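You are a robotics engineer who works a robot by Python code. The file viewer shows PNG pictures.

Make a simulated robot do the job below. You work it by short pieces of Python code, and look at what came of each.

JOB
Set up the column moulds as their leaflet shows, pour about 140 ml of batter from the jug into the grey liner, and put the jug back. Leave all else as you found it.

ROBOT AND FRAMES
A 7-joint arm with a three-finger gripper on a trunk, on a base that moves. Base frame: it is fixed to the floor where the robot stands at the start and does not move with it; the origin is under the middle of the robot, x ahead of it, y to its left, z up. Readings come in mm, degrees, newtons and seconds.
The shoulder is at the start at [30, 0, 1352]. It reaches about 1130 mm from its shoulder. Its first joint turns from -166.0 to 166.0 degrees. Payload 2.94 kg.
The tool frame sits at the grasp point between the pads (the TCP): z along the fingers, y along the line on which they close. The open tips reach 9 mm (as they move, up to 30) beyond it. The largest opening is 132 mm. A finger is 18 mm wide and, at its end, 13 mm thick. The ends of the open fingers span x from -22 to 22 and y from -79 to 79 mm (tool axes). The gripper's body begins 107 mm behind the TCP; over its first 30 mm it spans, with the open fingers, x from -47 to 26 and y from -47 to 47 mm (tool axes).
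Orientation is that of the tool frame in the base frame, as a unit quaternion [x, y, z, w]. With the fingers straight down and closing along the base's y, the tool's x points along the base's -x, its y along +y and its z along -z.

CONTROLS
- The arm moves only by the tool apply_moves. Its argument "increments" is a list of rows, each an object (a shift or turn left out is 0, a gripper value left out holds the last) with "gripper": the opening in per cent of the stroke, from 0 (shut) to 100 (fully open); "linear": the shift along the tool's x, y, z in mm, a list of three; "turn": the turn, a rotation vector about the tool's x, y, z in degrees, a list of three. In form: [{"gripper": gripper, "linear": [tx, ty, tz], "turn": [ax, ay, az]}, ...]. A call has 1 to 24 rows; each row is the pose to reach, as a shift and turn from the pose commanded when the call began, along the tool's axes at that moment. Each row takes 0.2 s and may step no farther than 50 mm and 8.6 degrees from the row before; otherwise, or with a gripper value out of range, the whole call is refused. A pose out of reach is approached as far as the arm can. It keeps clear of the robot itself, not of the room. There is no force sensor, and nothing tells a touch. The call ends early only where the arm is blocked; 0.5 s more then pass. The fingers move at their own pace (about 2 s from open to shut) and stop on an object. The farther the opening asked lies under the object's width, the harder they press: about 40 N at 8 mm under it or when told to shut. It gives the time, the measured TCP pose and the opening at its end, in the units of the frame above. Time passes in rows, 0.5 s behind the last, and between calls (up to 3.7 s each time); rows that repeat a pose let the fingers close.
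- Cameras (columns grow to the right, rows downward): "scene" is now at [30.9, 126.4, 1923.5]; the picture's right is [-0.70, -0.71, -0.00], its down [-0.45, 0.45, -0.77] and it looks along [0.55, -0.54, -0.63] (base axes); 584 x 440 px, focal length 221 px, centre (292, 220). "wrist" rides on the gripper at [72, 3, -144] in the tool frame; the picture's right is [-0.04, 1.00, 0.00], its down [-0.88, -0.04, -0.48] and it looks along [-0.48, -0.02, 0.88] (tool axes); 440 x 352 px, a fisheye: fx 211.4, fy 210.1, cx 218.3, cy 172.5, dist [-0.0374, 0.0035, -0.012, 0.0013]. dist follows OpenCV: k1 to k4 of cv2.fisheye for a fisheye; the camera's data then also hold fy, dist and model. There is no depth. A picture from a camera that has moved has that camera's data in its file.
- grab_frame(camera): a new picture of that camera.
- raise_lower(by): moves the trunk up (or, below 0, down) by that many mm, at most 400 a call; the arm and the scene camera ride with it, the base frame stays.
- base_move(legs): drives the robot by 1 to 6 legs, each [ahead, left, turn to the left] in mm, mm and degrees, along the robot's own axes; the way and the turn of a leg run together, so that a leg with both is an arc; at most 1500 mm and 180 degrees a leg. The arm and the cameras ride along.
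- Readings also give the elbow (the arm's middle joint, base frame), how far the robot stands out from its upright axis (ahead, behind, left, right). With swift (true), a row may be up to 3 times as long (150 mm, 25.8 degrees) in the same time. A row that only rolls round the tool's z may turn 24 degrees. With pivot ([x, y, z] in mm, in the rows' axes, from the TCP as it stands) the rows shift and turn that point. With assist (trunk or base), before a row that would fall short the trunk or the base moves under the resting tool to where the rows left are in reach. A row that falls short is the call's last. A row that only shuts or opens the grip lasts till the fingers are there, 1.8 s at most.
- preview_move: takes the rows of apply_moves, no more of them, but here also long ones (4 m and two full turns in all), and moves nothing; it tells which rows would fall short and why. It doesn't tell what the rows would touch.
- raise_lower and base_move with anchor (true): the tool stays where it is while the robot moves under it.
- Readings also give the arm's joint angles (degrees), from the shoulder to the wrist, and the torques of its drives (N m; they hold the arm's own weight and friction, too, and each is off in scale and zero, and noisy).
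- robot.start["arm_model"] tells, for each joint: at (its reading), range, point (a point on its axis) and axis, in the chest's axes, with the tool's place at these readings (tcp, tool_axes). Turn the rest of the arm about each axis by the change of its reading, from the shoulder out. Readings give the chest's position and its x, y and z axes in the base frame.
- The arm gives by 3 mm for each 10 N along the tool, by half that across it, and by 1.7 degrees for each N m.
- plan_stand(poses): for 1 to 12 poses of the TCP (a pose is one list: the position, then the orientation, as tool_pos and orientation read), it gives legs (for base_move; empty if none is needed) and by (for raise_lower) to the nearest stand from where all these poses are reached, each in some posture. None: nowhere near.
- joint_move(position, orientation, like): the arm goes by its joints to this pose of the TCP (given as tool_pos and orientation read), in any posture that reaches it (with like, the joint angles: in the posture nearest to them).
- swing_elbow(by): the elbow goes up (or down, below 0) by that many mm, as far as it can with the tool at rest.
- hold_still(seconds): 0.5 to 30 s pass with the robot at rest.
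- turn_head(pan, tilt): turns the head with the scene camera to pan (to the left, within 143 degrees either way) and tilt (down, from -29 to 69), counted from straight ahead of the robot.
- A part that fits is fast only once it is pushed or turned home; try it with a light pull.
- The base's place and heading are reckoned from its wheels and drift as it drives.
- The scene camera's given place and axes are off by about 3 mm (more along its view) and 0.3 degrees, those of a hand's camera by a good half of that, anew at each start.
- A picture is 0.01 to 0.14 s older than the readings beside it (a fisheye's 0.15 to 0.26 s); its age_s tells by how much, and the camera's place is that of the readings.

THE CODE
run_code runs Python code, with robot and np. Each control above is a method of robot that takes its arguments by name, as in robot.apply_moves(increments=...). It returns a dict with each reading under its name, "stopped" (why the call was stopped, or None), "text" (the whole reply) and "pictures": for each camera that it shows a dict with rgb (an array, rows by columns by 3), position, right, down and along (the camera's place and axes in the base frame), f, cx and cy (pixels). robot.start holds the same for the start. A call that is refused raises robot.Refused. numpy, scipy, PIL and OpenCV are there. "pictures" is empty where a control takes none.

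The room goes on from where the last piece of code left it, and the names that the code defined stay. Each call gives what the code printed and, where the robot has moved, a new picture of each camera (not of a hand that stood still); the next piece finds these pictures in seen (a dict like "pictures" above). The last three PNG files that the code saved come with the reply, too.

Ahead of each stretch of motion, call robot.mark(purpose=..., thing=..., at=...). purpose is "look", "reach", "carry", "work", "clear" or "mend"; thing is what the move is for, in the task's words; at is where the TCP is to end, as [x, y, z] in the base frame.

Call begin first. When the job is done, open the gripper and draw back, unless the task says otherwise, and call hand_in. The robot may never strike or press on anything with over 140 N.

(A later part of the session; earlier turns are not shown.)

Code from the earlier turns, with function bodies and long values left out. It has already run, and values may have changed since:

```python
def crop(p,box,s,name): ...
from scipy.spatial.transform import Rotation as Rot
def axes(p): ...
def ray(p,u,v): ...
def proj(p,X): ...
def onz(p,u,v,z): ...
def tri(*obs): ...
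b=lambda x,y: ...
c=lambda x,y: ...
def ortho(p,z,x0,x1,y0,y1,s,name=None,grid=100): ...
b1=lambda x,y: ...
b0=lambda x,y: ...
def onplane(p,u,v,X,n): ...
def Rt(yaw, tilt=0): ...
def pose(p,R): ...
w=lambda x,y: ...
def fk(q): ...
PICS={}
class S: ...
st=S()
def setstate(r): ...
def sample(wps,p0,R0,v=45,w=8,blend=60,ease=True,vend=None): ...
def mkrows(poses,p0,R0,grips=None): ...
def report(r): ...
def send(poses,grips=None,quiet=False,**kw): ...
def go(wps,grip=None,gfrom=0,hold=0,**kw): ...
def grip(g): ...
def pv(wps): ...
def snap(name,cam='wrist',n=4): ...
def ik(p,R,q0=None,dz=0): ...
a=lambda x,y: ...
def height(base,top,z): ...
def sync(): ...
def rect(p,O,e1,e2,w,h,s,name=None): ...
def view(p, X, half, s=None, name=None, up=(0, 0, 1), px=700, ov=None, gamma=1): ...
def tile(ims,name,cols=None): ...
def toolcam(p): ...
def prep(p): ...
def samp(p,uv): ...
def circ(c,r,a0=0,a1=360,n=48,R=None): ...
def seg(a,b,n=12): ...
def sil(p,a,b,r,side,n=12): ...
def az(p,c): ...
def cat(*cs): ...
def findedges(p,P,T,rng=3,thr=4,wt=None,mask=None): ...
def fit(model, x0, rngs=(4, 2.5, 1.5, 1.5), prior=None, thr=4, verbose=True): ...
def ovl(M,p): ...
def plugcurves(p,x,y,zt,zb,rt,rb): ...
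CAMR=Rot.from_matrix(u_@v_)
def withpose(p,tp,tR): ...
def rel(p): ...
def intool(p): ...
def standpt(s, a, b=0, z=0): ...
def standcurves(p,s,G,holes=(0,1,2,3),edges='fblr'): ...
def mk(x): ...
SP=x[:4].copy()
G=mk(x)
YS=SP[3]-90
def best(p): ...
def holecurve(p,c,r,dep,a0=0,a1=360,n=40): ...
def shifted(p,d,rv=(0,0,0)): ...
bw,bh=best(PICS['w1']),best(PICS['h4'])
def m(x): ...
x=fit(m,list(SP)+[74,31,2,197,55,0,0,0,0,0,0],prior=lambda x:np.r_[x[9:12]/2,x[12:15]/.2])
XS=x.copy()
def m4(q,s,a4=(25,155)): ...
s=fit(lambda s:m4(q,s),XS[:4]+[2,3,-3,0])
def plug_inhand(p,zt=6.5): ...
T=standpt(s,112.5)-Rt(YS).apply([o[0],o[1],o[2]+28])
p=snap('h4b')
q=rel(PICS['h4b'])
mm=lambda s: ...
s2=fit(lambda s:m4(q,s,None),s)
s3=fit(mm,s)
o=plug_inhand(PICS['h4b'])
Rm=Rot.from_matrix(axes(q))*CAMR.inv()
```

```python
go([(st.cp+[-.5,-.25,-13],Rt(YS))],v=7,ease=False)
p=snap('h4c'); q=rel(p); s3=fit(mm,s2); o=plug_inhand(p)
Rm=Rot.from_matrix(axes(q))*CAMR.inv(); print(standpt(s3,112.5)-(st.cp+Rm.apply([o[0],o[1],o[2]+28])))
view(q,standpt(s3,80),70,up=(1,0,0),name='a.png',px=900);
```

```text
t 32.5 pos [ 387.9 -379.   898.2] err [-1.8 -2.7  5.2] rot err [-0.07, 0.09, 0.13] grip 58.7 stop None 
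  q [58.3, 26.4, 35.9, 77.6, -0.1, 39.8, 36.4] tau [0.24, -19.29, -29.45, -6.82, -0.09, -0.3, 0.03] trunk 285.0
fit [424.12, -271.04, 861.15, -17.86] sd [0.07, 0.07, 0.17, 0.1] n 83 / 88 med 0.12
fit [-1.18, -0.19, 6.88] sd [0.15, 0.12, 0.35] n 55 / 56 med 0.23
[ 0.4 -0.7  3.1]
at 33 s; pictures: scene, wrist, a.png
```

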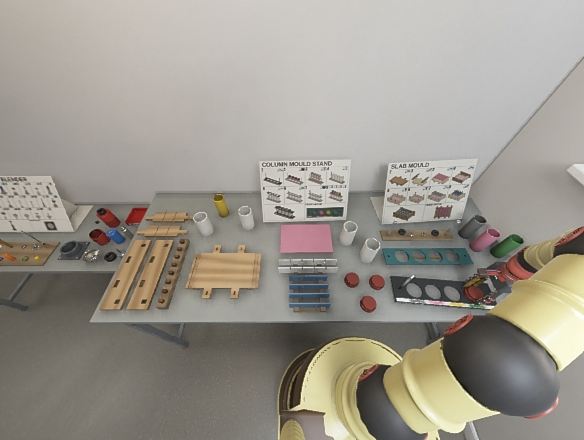

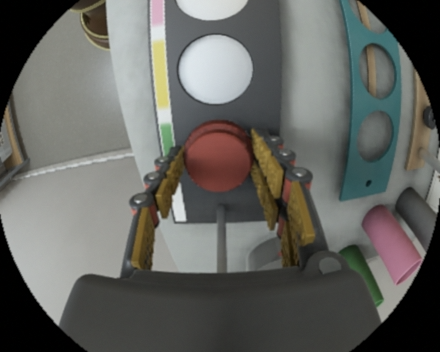

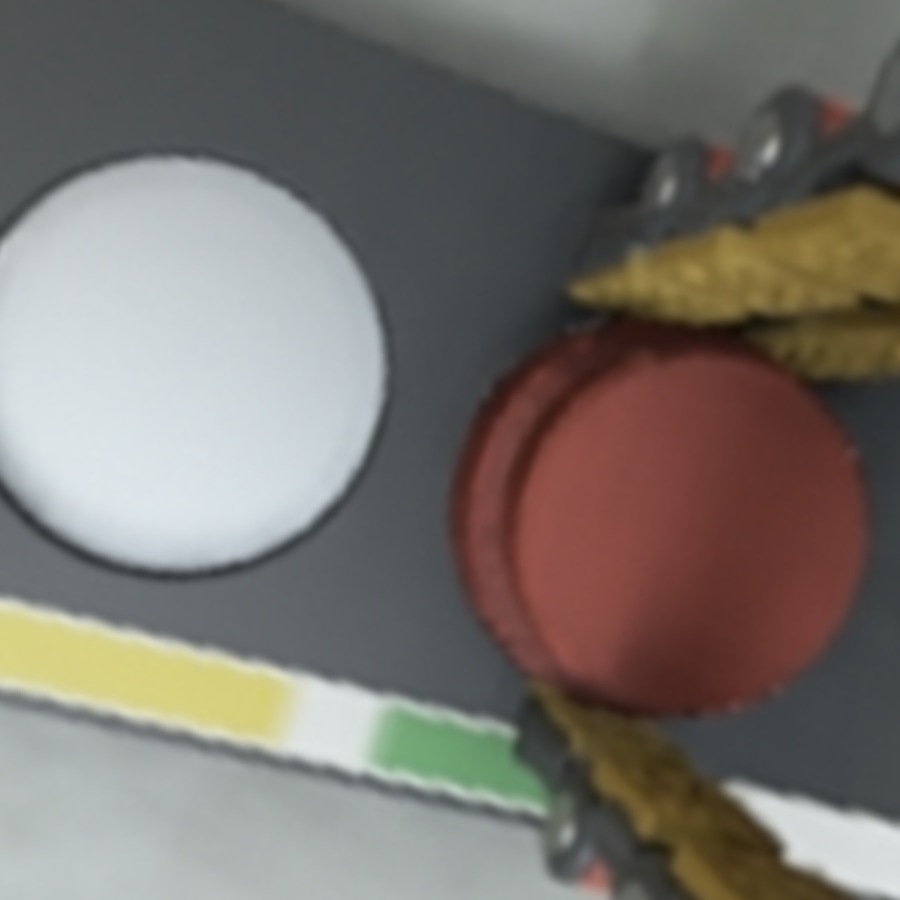

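```python
bw=best(PICS['w1']); PL={}
for n,c0 in dict(D=[446,36],B=[553,60],C=[522,-40]).items():
    x=fit(lambda x:plugcurves(bw,x[0],x[1],878.5,850.5,26.2,30),c0); PL[n]=x
robot.mark(purpose="clear",thing="plug",at=[390,-376,960])
send([(st.cp+[0,0,2.5],st.cR)]*1,[None],quiet=True) if False else None
grip(58)
p=snap('h4d'); q=rel(p); s3=fit(mm,s3); o=plug_inhand(p)
Rm=Rot.from_matrix(axes(q))*CAMR.inv(); print(standpt(s3,112.5)-(st.cp+Rm.apply([o[0],o[1],o[2]+28])))
view(q,standpt(s3,80),70,up=(1,0,0),name='a.png',px=900);
```

```text
fit [446.9, 37.09] sd [0.22, 0.21] n 53 / 56 med 0.14
fit [553.84, 61.44] sd [0.25, 0.25] n 54 / 56 med 0.23
fit [520.97, -36.46] sd [0.21, 0.2] n 51 / 56 med 0.2
t 33.9 pos [ 388.2 -378.5  896.2] err [-1.5 -2.2  3.2] rot err [0.0, 0.0, 0.13] grip 74.5 stop None 
  q [58.4, 26.6, 35.9, 77.6, 0.1, 39.7, 36.3] tau [-0.6, -21.49, -30.96, -7.99, -0.15, -0.21, 0.01] trunk 285.0
fit [424.3, -270.35, 864.23, -18.01] sd [0.07, 0.07, 0.17, 0.1] n 82 / 88 med 0.12
fit [-1.03, 0.31, 6.61] sd [0.16, 0.11, 0.34] n 54 / 56 med 0.31
[-0.2  0.   5.9]
at 34 s; pictures: scene, wrist, a.png
```

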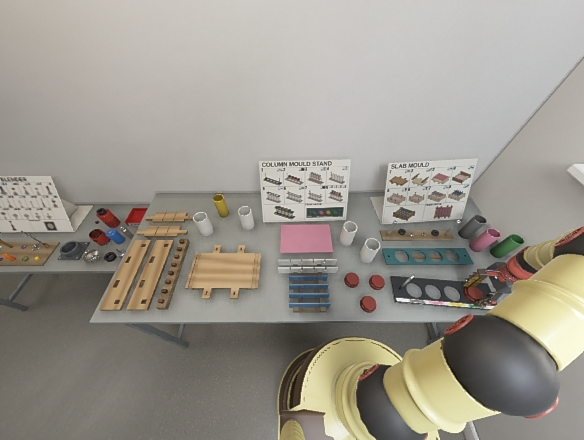

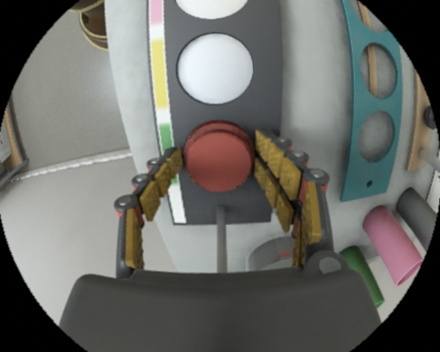

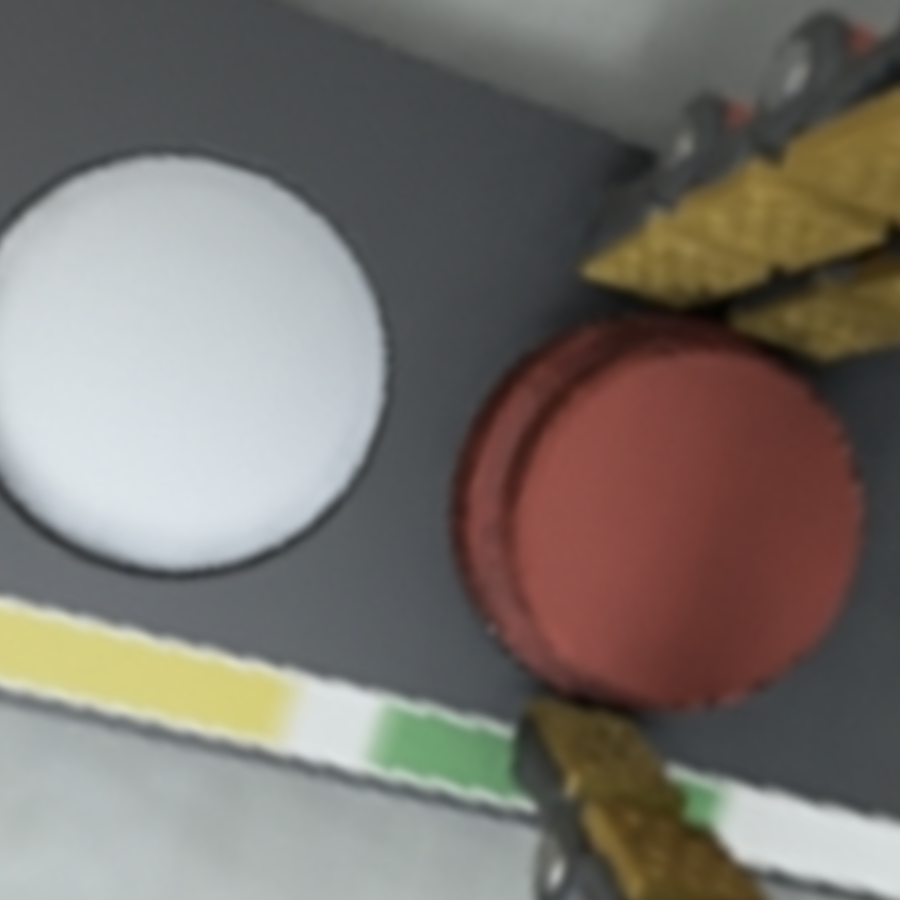

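```python
SC=s3.copy()   # stand in commanded coordinates, right end
robot.mark(purpose="reach",thing="plug",at=[522,-35,888])
c=PL['C']+[1,1]
go([([st.cp[0]+3,st.cp[1]+8,1000],Rt(YS),60),([465,-190,1040],Rt(YS),60),([c[0],c[1],1035],Rt(YS),35),([c[0],c[1],950],Rt(YS))],grip=62)
def plug_on_table(p,c):
    q=rel(p)
    x=fit(lambda x:[(q,circ([x[0],x[1],x[2]+28],26.3,n=40)),(q,circ([x[0],x[1],x[2]],30.05,az(q,x)-55,az(q,x)+55,16))],[c[0],c[1],850.5],rngs=(6,3,1.5,1.5),prior=lambda x:[(x[2]-850)/2])
    return x
p=snap('pc'); x=plug_on_table(p,c); crop(p,(0,0,440,352),3,'a.png')
```

```text
t 37.1 pos [519.9 -37.9 950. ] err [-2.1 -2.4  0. ] rot err [0.09, 0.07, 0.13] grip 81.7 stop None 
  q [23.6, -3.2, 43.9, 109.1, 0.1, 30.1, 71.0] tau [-0.2, -13.94, -27.78, -6.77, -0.16, -0.18, 0.07] trunk 285.0
fit [523.53, -36.73, 847.93] sd [0.16, 0.2, 0.68] n 51 / 56 med 0.25
at 37 s; pictures: scene, wrist, a.png
```

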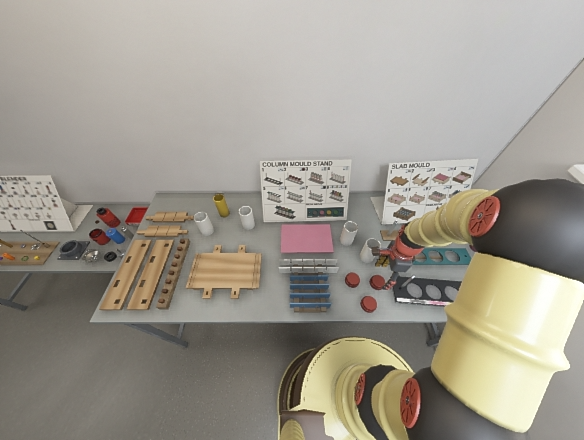

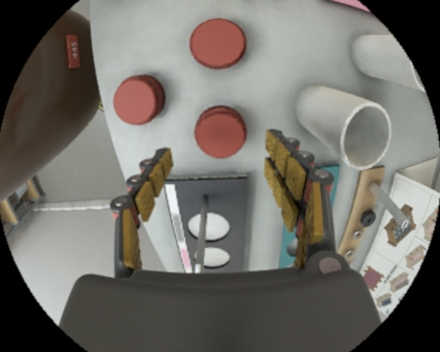

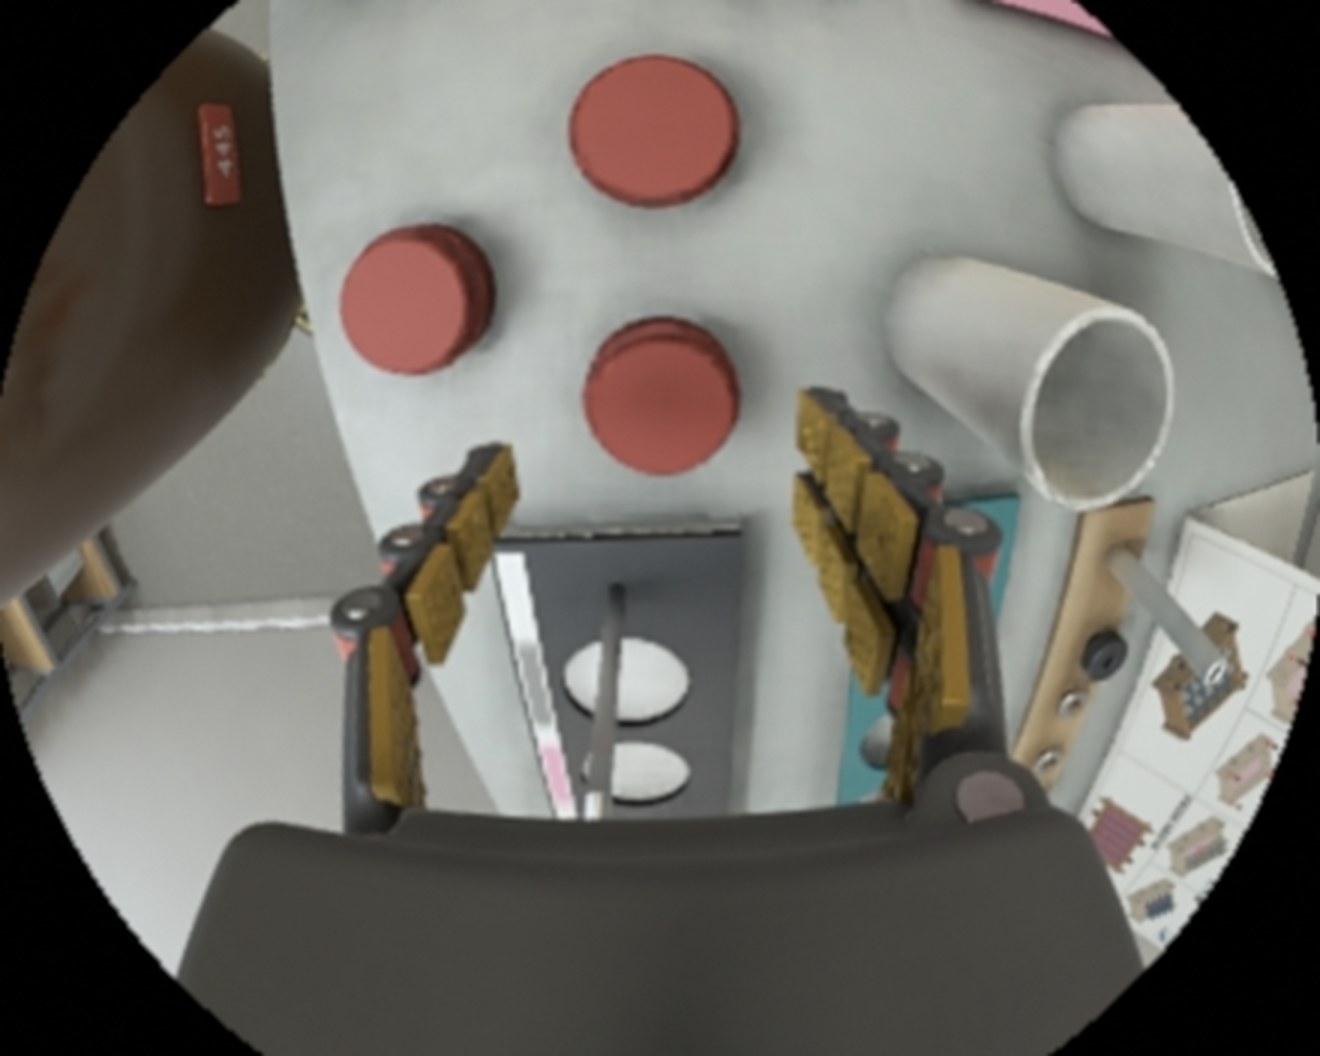

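```python
xc=x.copy()
xb=plug_on_table(p,PL['B']+[2.5,0]); xd=plug_on_table(p,PL['D']+[2.5,0])
go([([xc[0],xc[1],xc[2]+38.5],Rt(YS))],v=30); grip(36)
o=plug_inhand(snap('pc_g'),10.5)
def mh(q,s,holes,span=(0,360)):
    return [(q,holecurve(q,standpt(s,(i-1.5)*G['pitch']),G['rh'],G['dep'])) for i in holes]
robot.mark(purpose="carry",thing="plug",at=[413,-306,897])
def carry_plug(i,o,via):
    T=standpt(SC,(i-1.5)*75)-Rt(YS).apply([o[0],o[1],o[2]+28])
    go([(st.cp+[0,0,60],Rt(YS),30)]+[(v,Rt(YS),60) for v in via]+[(T+[0,0,50],Rt(YS),25),(T+[0,0,8],Rt(YS))],v=40)
carry_plug(2,o,[standpt(SC,-172,72,85)])
p=snap('h3'); crop(p,(110,0,330,280),4,'a.png')
```

```text
fit [556.54, 61.61, 851.68] sd [0.16, 0.11, 0.69] n 51 / 56 med 0.23
fit [449.13, 36.92, 847.34] sd [0.28, 0.16, 0.64] n 52 / 56 med 0.14
t 38.4 pos [521.4 -39.4 884.7] err [-2.1 -2.7 -1.7] rot err [0.09, 0.07, 0.13] grip 81.7 stop None 
  q [23.8, 3.2, 48.2, 106.0, 0.1, 22.5, 70.8] tau [-0.43, -15.12, -27.67, -5.16, -0.16, -0.19, 0.04] trunk 285.0
t 39.5 pos [520.8 -40.5 886.5] err [-2.7 -3.8  0.1] rot err [0.03, 0.16, -0.03] grip 59.4 stop None 
  q [23.7, 3.1, 48.1, 106.0, 0.0, 22.6, 71.0] tau [-1.19, -14.11, -26.99, -4.84, -0.14, 0.04, -0.02] trunk 285.0
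fit [0.3, 0.1, 9.5] sd [0.13, 0.1, 0.31] n 53 / 56 med 0.14
t 42.2 pos [ 411.7 -308.4  910.7] err [-0.8 -2.1  1. ] rot err [-0.32, 0.05, 0.07] grip 59.4 stop None 
  q [53.8, 18.0, 39.1, 86.8, -0.1, 35.6, 41.0] tau [-0.3, -20.67, -32.79, -8.19, -0.06, 0.01, 0.1] trunk 285.0
at 42 s; pictures: scene, wrist, a.png
```

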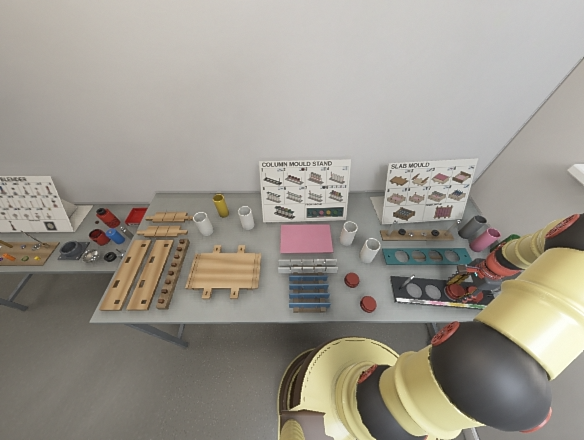

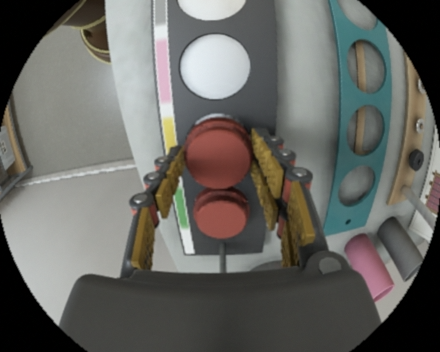

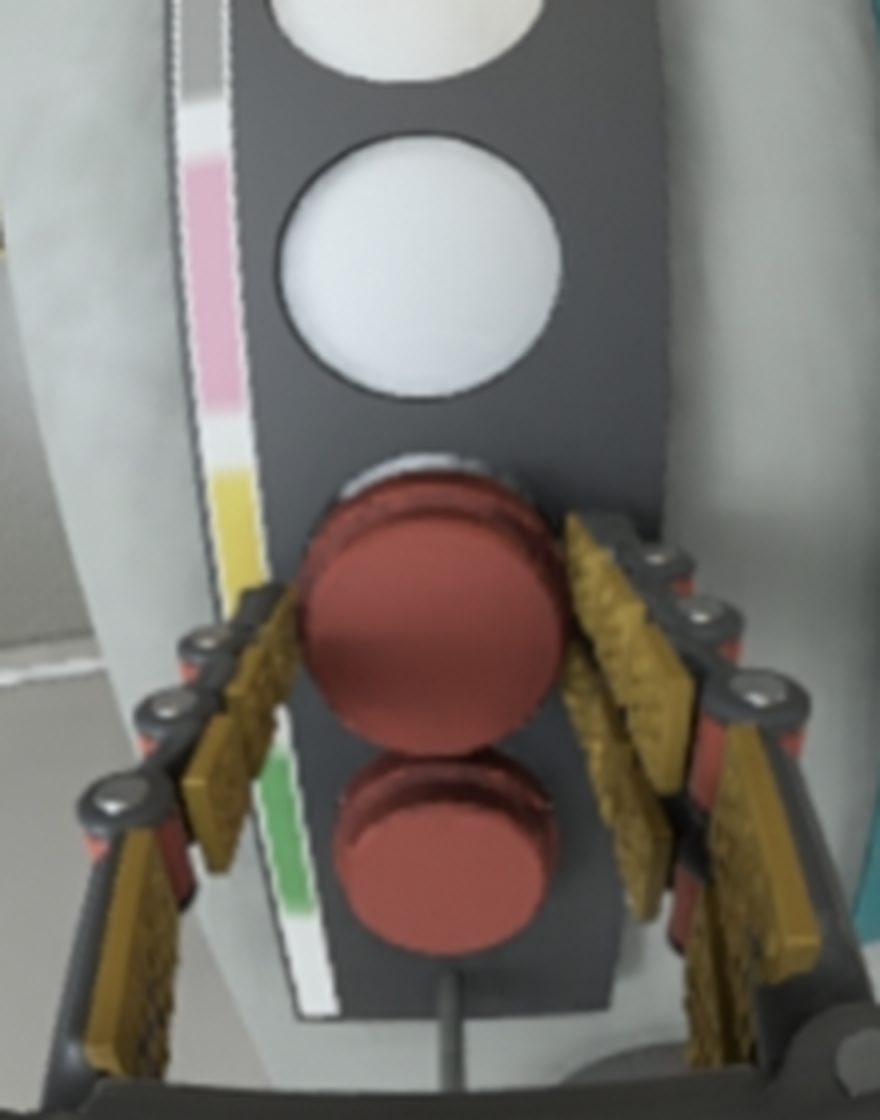

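```python
def standview(q,s,i):
    # curves seen when hovering over hole i with the camera on the left
    hd=s[3]; M=[]; a=(i-1.5)*75; L=G['L']
    if i>=2: M+=[(q,holecurve(q,standpt(s,a-150),G['rh'],G['dep'],hd-165,hd-15,24))]
    if i>=1: M+=[(q,holecurve(q,standpt(s,a-75),G['rh'],G['dep']))]
    M+=[(q,seg(standpt(s,max(a-130,-L+5),G['bb']),standpt(s,a-28,G['bb']),14))]
    if i>=2: M+=[(q,seg(standpt(s,L,8),standpt(s,L,30),6)),(q,seg(standpt(s,L,-30),standpt(s,L,-10),6))]
    if i<=1: M+=[(q,seg(standpt(s,-L,15),standpt(s,-L,50),8)),(q,seg(standpt(s,-L,-35),standpt(s,-L,-15),6))]
    for j in range(i+1,min(i+2,4)): M+=[(q,circ(standpt(s,(j-1.5)*75,0,22.3),26.3,hd-165,hd-15,16))]
    return M
def hover_err(p,i,zt=9.5):
    q=rel(p); s=fit(lambda s:standview(q,s,i),SC); o=plug_inhand(p,zt)
    Rm=Rot.from_matrix(axes(q))*CAMR.inv(); e=standpt(s,(i-1.5)*75)-(p['cp']+Rm.apply([o[0],o[1],o[2]+28])); print('to go',np.round(e,2).tolist())
    view(q,standpt(s,(i-1.8)*75),110,ov=ovl(standview(q,s,i),q),up=(1,0,0),name='a.png',px=900)
    return s,e
s,e=hover_err(p,2)
```

```text
fit [424.27, -269.9, 866.63, -18.06] sd [0.08, 0.07, 0.14, 0.06] n 104 / 106 med 0.13
fit [0.23, -0.37, 9.53] sd [0.15, 0.12, 0.36] n 55 / 56 med 0.27
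to go [0.45, 0.59, -5.57]
at 42 s; pictures: a.png
```

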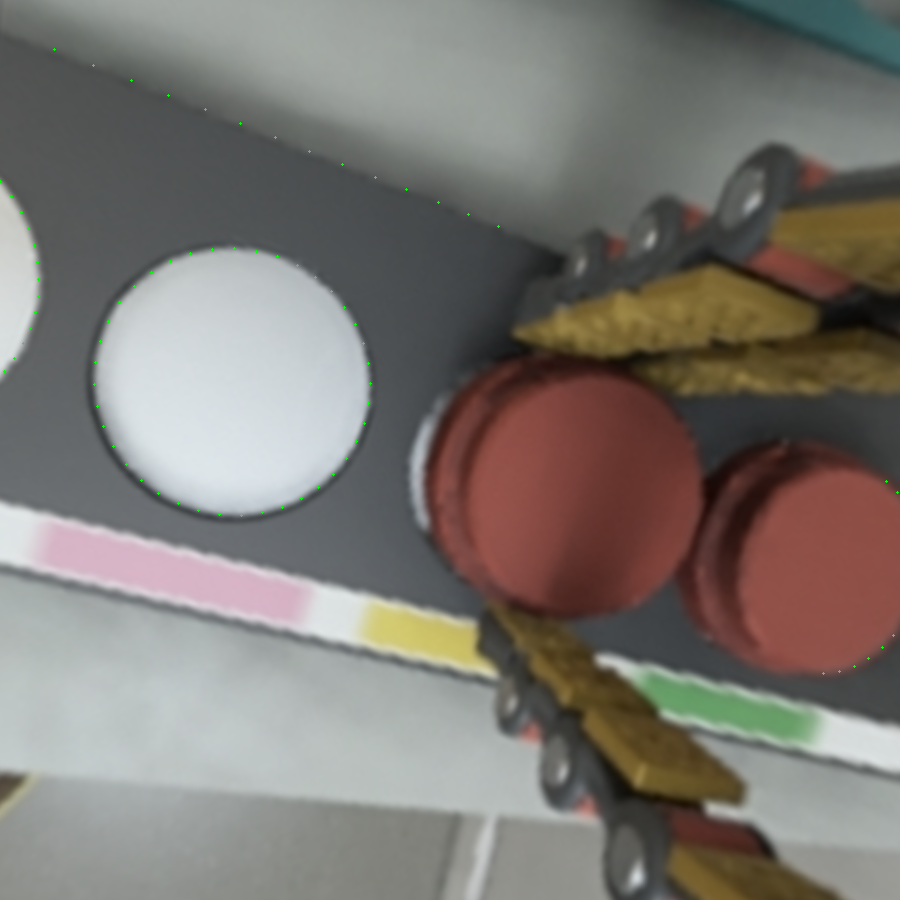

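```python
def seat_plug(e,i,name):
    go([(st.cp+[e[0],e[1],-1.5],Rt(YS),0.1),(st.cp+e+[0,0,-6.2],Rt(YS))],v=7,ease=False)
    robot.mark(purpose="clear",thing="plug",at=[float(x) for x in st.cp])
    grip(60)
    return hover_err(snap(name),i)
s,e=seat_plug(e,2,'h3d')
```

```text
t 43.1 pos [ 409.1 -309.6  898.4] err [-3.9 -3.9  0.4] rot err [-0.16, 0.03, 0.07] grip 59.4 stop None 
  q [53.8, 19.0, 39.5, 86.4, -0.2, 34.7, 41.1] tau [-0.29, -20.17, -30.97, -7.44, 0.01, -0.17, -0.05] trunk 285.0
t 44.0 pos [ 410.  -308.2  898. ] err [-3.  -2.5  0. ] rot err [-0.23, 0.12, -0.03] grip 78.8 stop None 
  q [53.8, 19.1, 39.6, 86.4, -0.2, 34.7, 41.1] tau [-0.8, -20.63, -32.06, -7.22, -0.09, -0.14, 0.04] trunk 285.0
fit [424.22, -270.96, 867.5, -18.04] sd [0.07, 0.07, 0.13, 0.06] n 102 / 106 med 0.12
fit [-0.83, -0.65, 9.58] sd [0.18, 0.1, 0.35] n 55 / 56 med 0.39
to go [0.57, -0.21, 7.12]
at 44 s; pictures: scene, wrist, a.png
```

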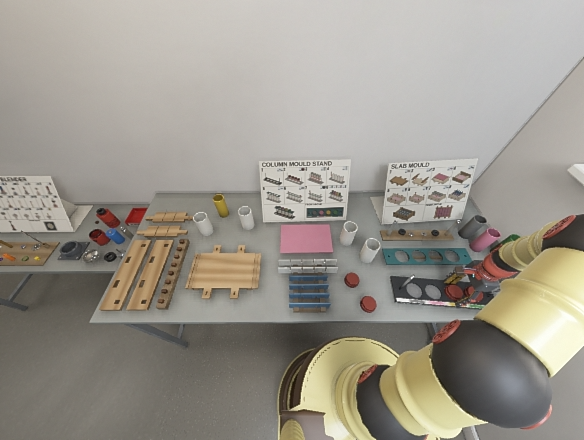

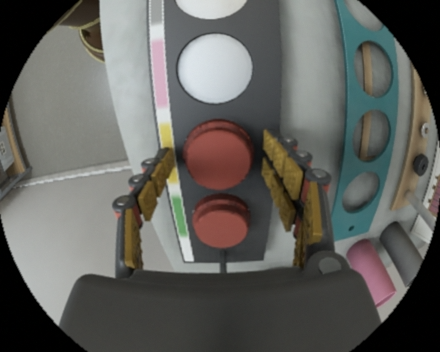

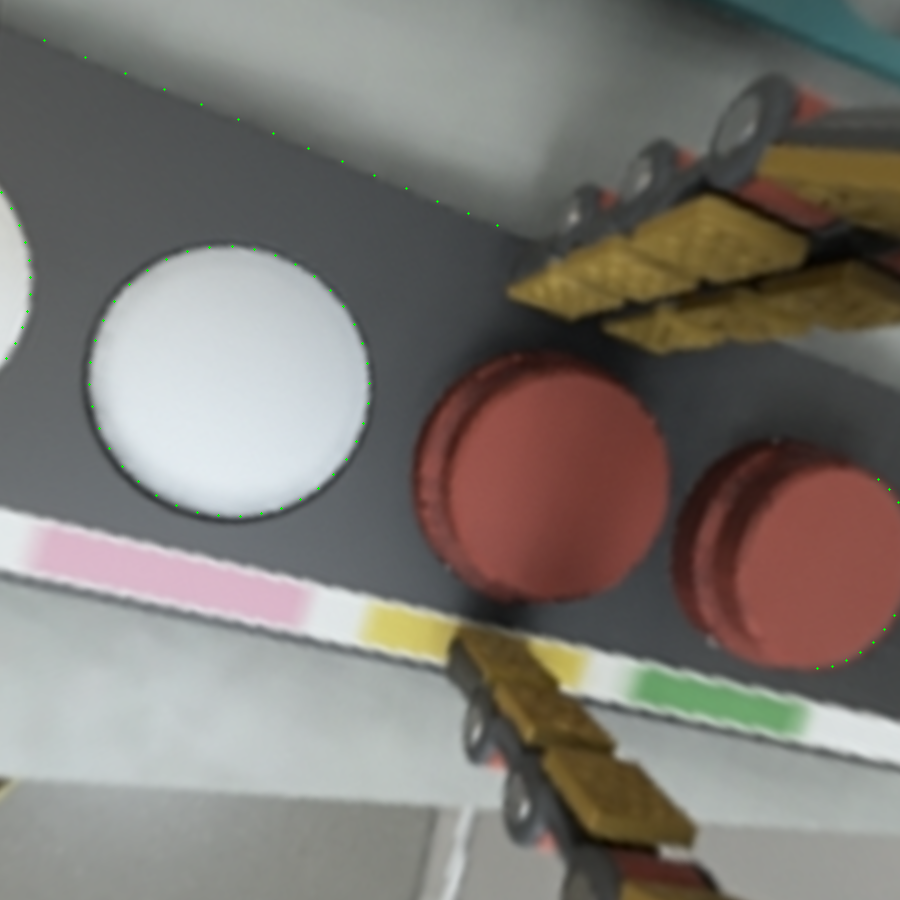

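```python
SC=(SC+s)/2; SC[2]=866
robot.mark(purpose="reach",thing="plug",at=[xd[0],xd[1],886])
wps=[(st.cp+[0,0,55],Rt(YS),25),(standpt(SC,-130,-85,90),Rt(YS),60),([xd[0],xd[1],950],Rt(YS),30),([xd[0],xd[1],886.3],Rt(YS))]
pv(wps)
go(wps,grip=62,v=40)
p=snap('pd'); o=plug_inhand(p,10)
```

```text
every row is in reach
t 47.6 pos [448.6  34.2 885.2] err [-0.5 -2.7 -1.1] rot err [-0.14, 0.19, -0.03] grip 81.9 stop None 
  q [20.9, -7.2, 52.2, 119.7, -0.5, 15.4, 74.4] tau [0.06, -10.78, -25.17, -3.88, -0.05, 0.02, 0.0] trunk 285.0
fit [-1.4, 0.93, 8.44] sd [0.14, 0.11, 0.31] n 53 / 56 med 0.18
at 48 s; pictures: scene, wrist
```

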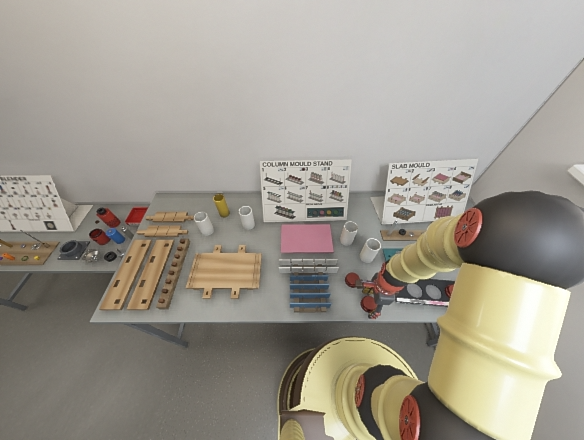

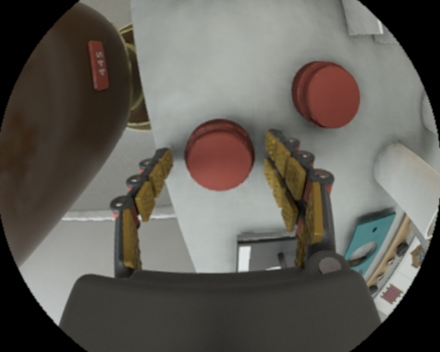

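```python
grip(36); o=plug_inhand(snap('pd_g'),9)
robot.mark(purpose="carry",thing="plug",at=[436,-235,897])
carry_plug(1,o,[standpt(SC,-135,-85,85)])
s,e=hover_err(snap('h2'),1,o[2])
```

```text
t 49.4 pos [448.5  34.2 885. ] err [-0.6 -2.7 -1.3] rot err [-0.14, 0.19, -0.03] grip 59.3 stop None 
  q [20.8, -7.2, 52.2, 119.7, -0.6, 15.4, 74.5] tau [0.1, -10.38, -23.13, -2.85, -0.11, 0.15, 0.11] trunk 285.0
fit [-0.68, -0.06, 8.04] sd [0.13, 0.1, 0.31] n 54 / 56 med 0.13
t 52.1 pos [ 435.7 -237.9  910.6] err [-0.4 -3.5  0.6] rot err [-0.23, 0.12, -0.19] grip 59.3 stop None 
  q [48.1, 11.9, 41.4, 94.9, -0.1, 31.5, 46.8] tau [-0.25, -18.2, -31.81, -7.82, -0.09, -0.02, -0.06] trunk 285.0
fit [422.11, -270.76, 865.47, -18.11] sd [0.16, 0.1, 0.19, 0.09] n 70 / 84 med 0.12
fit [-0.73, -0.17, 7.92] sd [0.14, 0.11, 0.37] n 55 / 56 med 0.23
to go [-1.9, 0.01, -8.66]
at 52 s; pictures: scene, wrist, a.png
```

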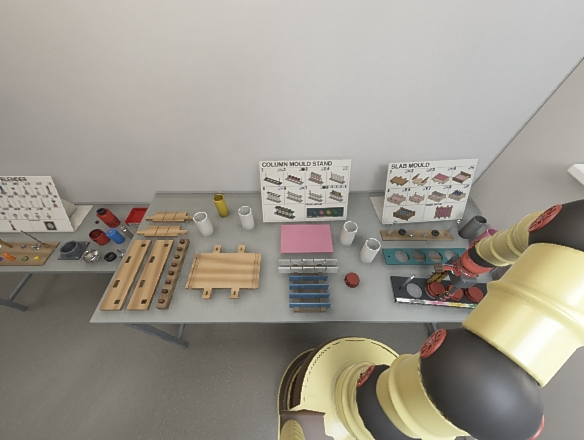

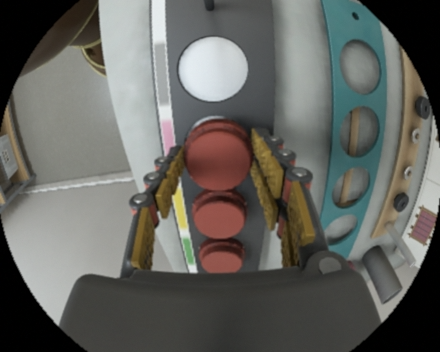

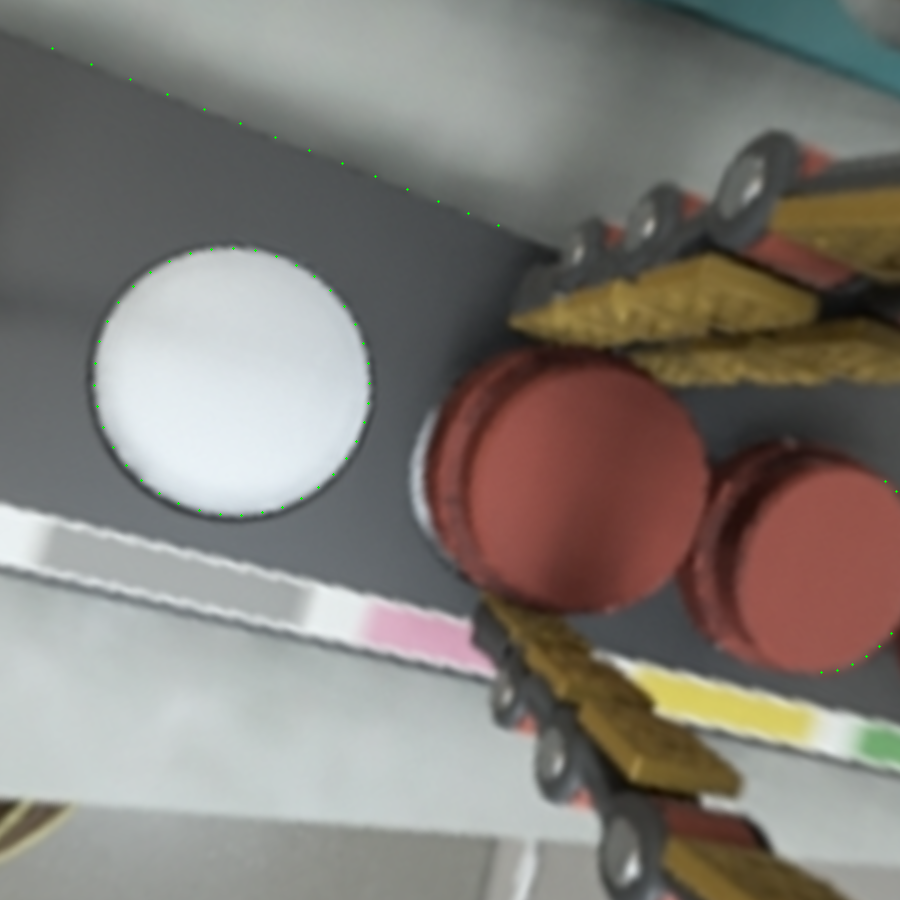

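```python
s,e=seat_plug(e+[0,0,.7],1,'h2d')
```

```text
t 53.0 pos [ 432.  -238.4  898.2] err [-2.2 -4.   2.3] rot err [0.0, 0.0, -0.12] grip 59.3 stop None 
  q [48.5, 13.1, 41.9, 94.4, 0.1, 30.4, 46.3] tau [-0.11, -17.26, -28.71, -6.65, -0.26, -0.33, 0.1] trunk 285.0
t 54.6 pos [ 432.  -236.9  895.3] err [-2.2 -2.5 -0.6] rot err [0.0, 0.0, -0.12] grip 78.8 stop None 
  q [48.5, 13.1, 42.1, 94.6, 0.1, 30.1, 46.3] tau [0.13, -17.9, -30.61, -7.06, -0.12, -0.03, 0.08] trunk 285.0
fit [424.07, -270.98, 866.56, -18.01] sd [0.16, 0.09, 0.16, 0.09] n 70 / 84 med 0.09
fit [-1.14, 0.99, 7.77] sd [0.15, 0.11, 0.39] n 56 / 56 med 0.31
to go [0.85, 0.42, 6.44]
at 55 s; pictures: scene, wrist, a.png
```

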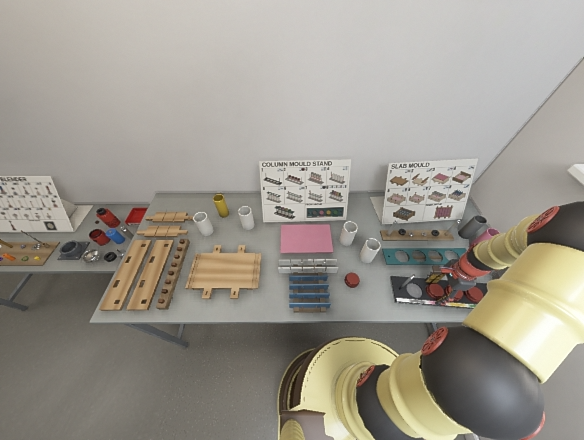

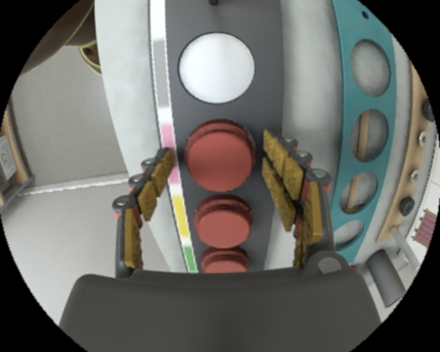

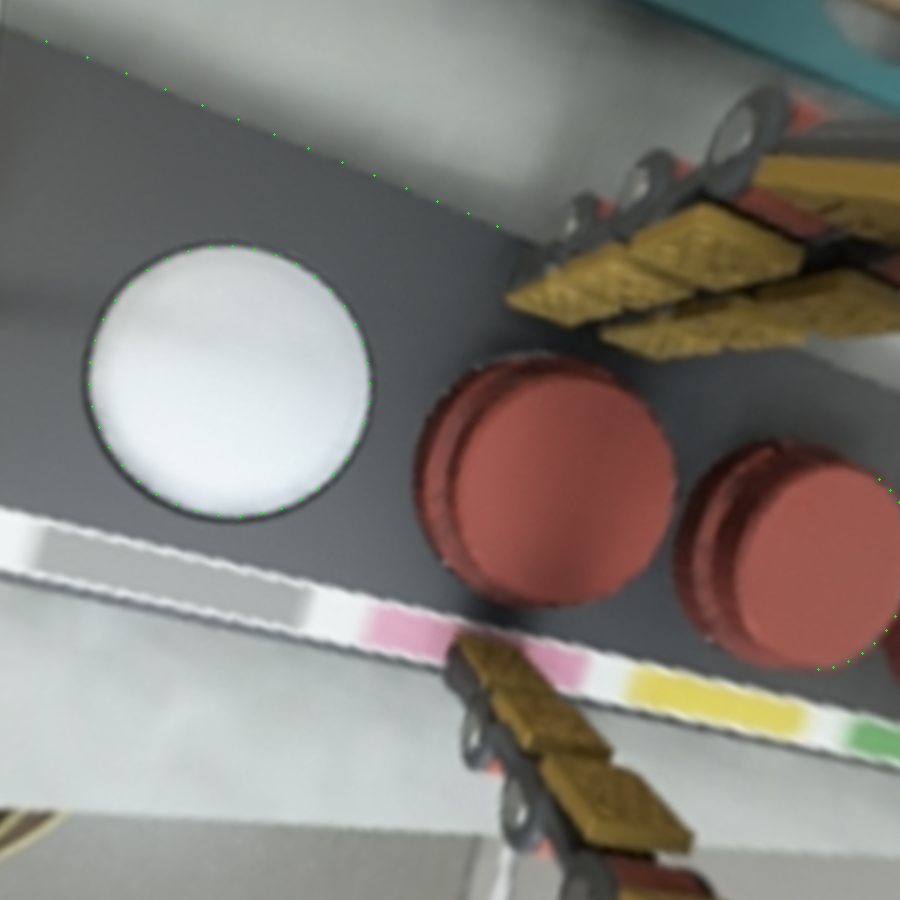

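```python
xb=plug_on_table(PICS['pd'],xb[:2]); 
robot.mark(purpose="reach",thing="plug",at=[xb[0],xb[1],887])
go([(st.cp+[0,0,90],Rt(YS),40),(standpt(SC,-110,0,178),Rt(YS),50),(standpt(SC,-260,10,175),Rt(YS),70),([xb[0],xb[1],960],Rt(YS),30),([xb[0],xb[1],887],Rt(YS))],grip=62,v=45)
o=plug_inhand(snap('pb'),10)
```

```text
fit [557.11, 59.96, 850.61] sd [0.16, 0.11, 0.32] n 54 / 56 med 0.12
t 58.3 pos [555.1  56.5 885.8] err [-2.  -3.5 -1.2] rot err [0.03, 0.16, -0.12] grip 82.2 stop None 
  q [9.4, 1.8, 48.2, 108.9, 0.1, 21.0, 85.4] tau [-0.45, -14.29, -27.55, -5.34, -0.19, -0.08, 0.08] trunk 285.0
fit [-0.15, -1.32, 8.82] sd [0.13, 0.1, 0.31] n 52 / 56 med 0.13
at 58 s; pictures: scene, wrist
```

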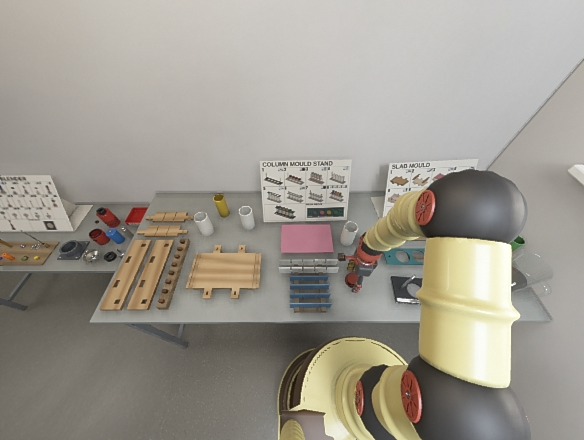

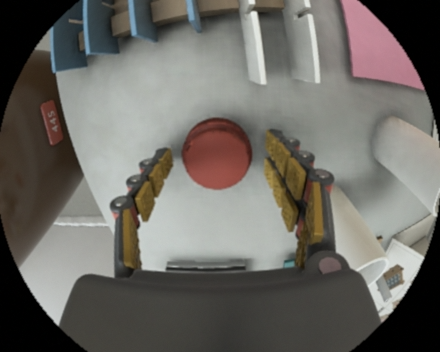

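```python
grip(36); o=plug_inhand(snap('pb_g'),9)
robot.mark(purpose="carry",thing="plug",at=[459,-164,897])
T=standpt(SC,-112.5)-Rt(YS).apply([o[0],o[1],o[2]+28])
go([(st.cp+[0,0,110],Rt(YS),50),(standpt(SC,-250,10,188),Rt(YS),50),(T+[0,0,152],Rt(YS),18),(T+[0,0,8],Rt(YS))],v=42)
p=snap('h1'); crop(p,(0,0,440,352),3,'b.png')
```

```text
t 59.7 pos [555.1  57.  885.4] err [-2.  -3.  -1.6] rot err [0.09, 0.07, -0.19] grip 59.3 stop None 
  q [9.4, 1.9, 48.2, 108.9, 0.0, 21.1, 85.5] tau [-0.91, -14.68, -26.82, -5.16, -0.1, -0.21, -0.02] trunk 285.0
fit [-0.27, 0.06, 8.28] sd [0.13, 0.1, 0.3] n 52 / 56 med 0.12
t 63.4 pos [ 454.8 -167.2  908.8] err [-4.3 -3.8 -1.5] rot err [-0.16, 0.03, -0.19] grip 59.3 stop None 
  q [41.7, 6.8, 42.9, 102.3, -0.2, 27.7, 53.4] tau [-0.57, -16.48, -29.66, -6.34, -0.16, -0.16, 0.06] trunk 285.0
at 63 s; pictures: scene, wrist, b.png
```

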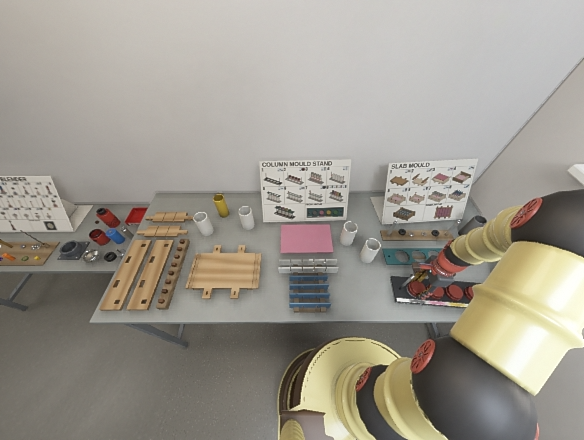

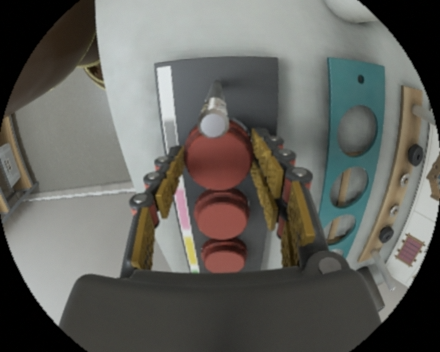

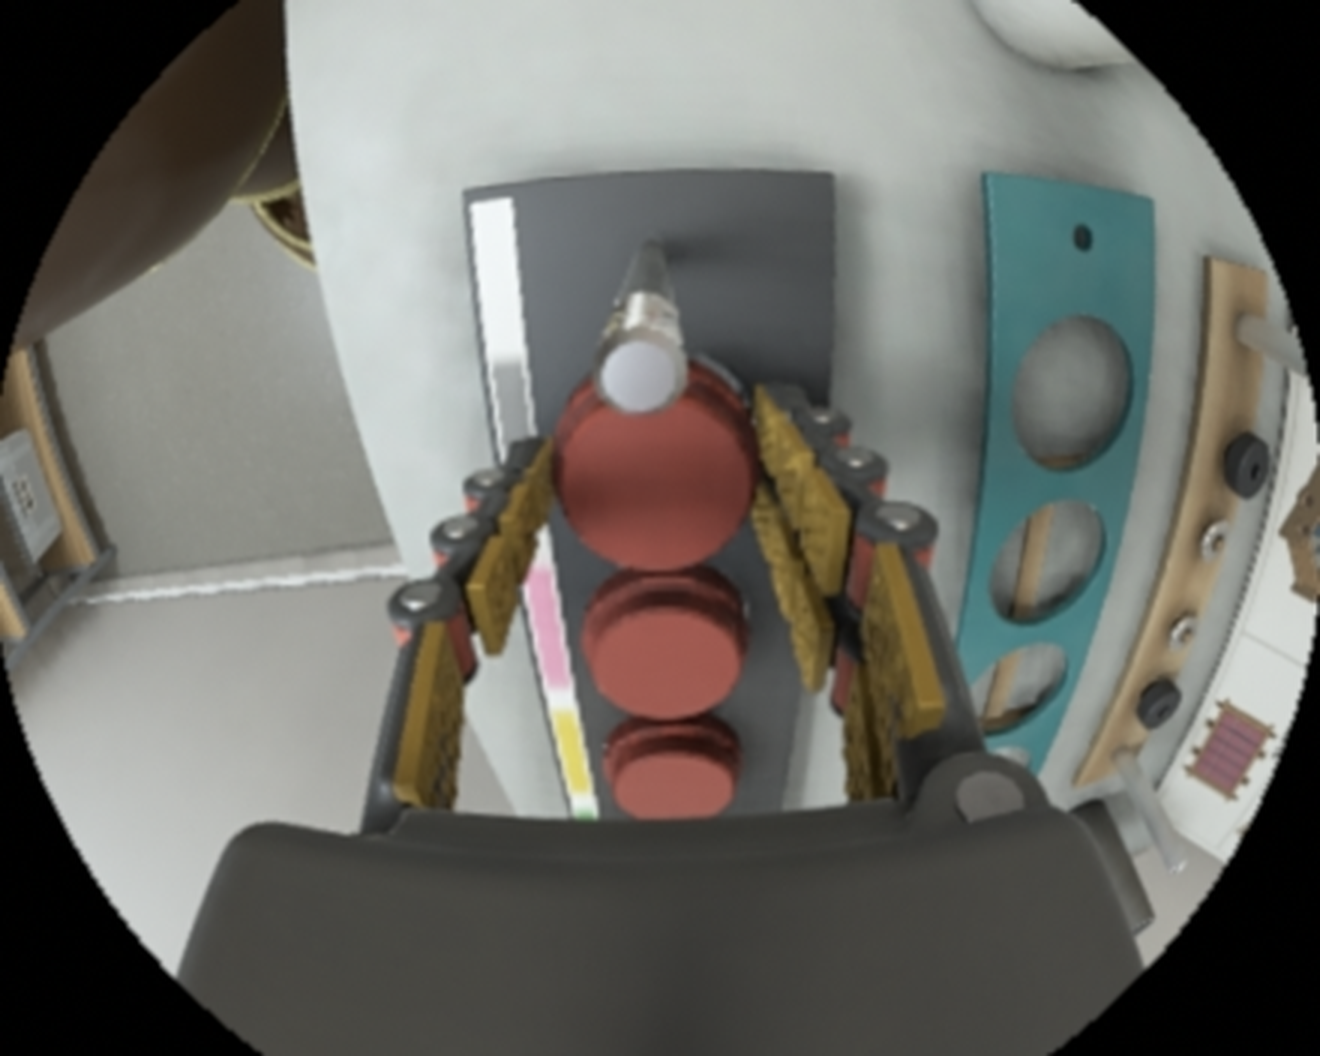

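```python
# joint fit of the stand's geometry over the pictures taken so far
names=['h4b','h3','h2','h2d','h1','pc','w1']; Q=[rel(PICS[n]) for n in names]
s0=[s2,SC,SC+[-2,0,0,0],SC,SC+[1,0,0,0],SC,SC+[-4,-3,0,0]]
def strip(q,s,g,a0,a1,n=14): return [(q,seg(standpt(s,a0,g['si']),standpt(s,a1,g['si']),n)),(q,seg(standpt(s,a0,g['bb']),standpt(s,a1,g['bb']),n))]
def rodsil(q,s,g,side,z0,z1,r=None):
    a=standpt(s,side*g['rod'],g['rodb'],z0); b=standpt(s,side*g['rod'],g['rodb'],z1); r=r or g['rr']
    return [(q,sil(q,a,b,r,1,8)),(q,sil(q,a,b,r,-1,8))]
G.update(si=-37,rodb=0,rr=4,rod=172.5,rodh=126,Ll=197.5)
def hc(q,s,i,*a): return [(q,holecurve(q,standpt(s,(i-1.5)*75),31.1,5.6,*a))]
def m(x):
    g=dict(G,si=x[0],bb=x[1],L=x[2],Ll=x[3],rod=x[4],rodb=x[5],rr=x[6],rodh=x[7]); S=x[9:].reshape(-1,4); hd=-18; M=[]
    q,s=Q[0],S[0]; M+=hc(q,s,2)+hc(q,s,1,hd-165,hd-15,20)+strip(q,s,g,-20,85)+[(q,seg(standpt(s,g['L'],8),standpt(s,g['L'],30),6))]+rodsil(q,s,g,1,30,90)
    q,s=Q[1],S[1]; M+=hc(q,s,1)+hc(q,s,0,hd-165,hd-15,20)+strip(q,s,g,-95,10)+[(q,seg(standpt(s,g['L'],8),standpt(s,g['L'],45),6))]
    for k in (2,3): q,s=Q[k],S[k]; M+=hc(q,s,0)+strip(q,s,g,-170,-65)
    q,s=Q[4],S[4]; M+=strip(q,s,g,-190,-135)+[(q,seg(standpt(s,-g['Ll'],-35),standpt(s,-g['Ll'],50),14)),(q,seg(standpt(s,-70,g['si']),standpt(s,50,g['si']),14))]
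    M+=[(q,circ(standpt(s,-g['rod'],g['rodb'],g['rodh']),x[8],n=24))]
    M+=[(q,circ(standpt(s,a,0,22.3),26.3,hd-165,hd-15,12)) for a in (-37.5,37.5)]
    q,s=Q[5],S[5]; M+=hc(q,s,0)+hc(q,s,1,hd-100,hd+100,16)+strip(q,s,g,-190,-20)+rodsil(q,s,g,-1,8,100)
    q,s=Q[6],S[6]
    for i in range(4): M+=hc(q,s,i)
    M+=strip(q,s,g,-190,190,24)+rodsil(q,s,g,-1,8,90)+rodsil(q,s,g,1,8,90)+[(q,seg(standpt(s,g['L'],-30),standpt(s,g['L'],50),10)),(q,seg(standpt(s,-g['Ll'],-30),standpt(s,-g['Ll'],50),10))]
    return M
x0=np.r_[-37,55.2,197.5,197.5,172.5,0,4,126,3.2,np.array(s0).ravel()]
x=fit(m,x0,rngs=(3,2,1.5,1.2),prior=lambda x:np.r_[(x[7]-126)/2,(x[9+16+2]-866)/1,(x[9+16+3]+18.03)/.1])
print(x[9:].reshape(-1,4)); XG=x.copy()
tile([view(Q[k],standpt(SC,-140),100,ov=ovl(m(x),Q[k]),up=(1,0,0)) for k in (4,5)],'a.png')
```

```text
fit [-39.31, 55.25, 197.68, 197.97, 174.2, 0.18, 3.8, 126.15, 2.74, 423.9, -270.41, 864.64, -18.04, 424.3, -269.86, 866.31, -18.04, 422.26, -270.78, 865.37, -18.02, 424.17, -271.01, 866.72, -17.94, 425.01, -271.59, 866.64, -17.96, 422.49, -274.48, 864.99, -18.04, 418.58, -275.46, 863.29, -17.87] sd [0.07, 0.08, 0.28, 0.32, 0.49, 0.11, 0.08, 1.89, 0.11, 0.07, 0.07, 0.24, 0.05, 0.1, 0.08, 0.24, 0.1, 0.3, 0.13, 0.28, 0.15, 0.34, 0.14, 0.25, 0.17, 0.18, 0.3, 0.27, 0.05, 0.3, 0.54, 0.55, 0.12, 0.07, 0.09, 0.3, 0.03] n 773 / 804 med 0.08
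[[ 423.9 -270.4  864.6  -18. ]
 [ 424.3 -269.9  866.3  -18. ]
 [ 422.3 -270.8  865.4  -18. ]
 [ 424.2 -271.   866.7  -17.9]
 [ 425.  -271.6  866.6  -18. ]
 [ 422.5 -274.5  865.   -18. ]
 [ 418.6 -275.5  863.3  -17.9]]
at 63 s; pictures: a.png
```

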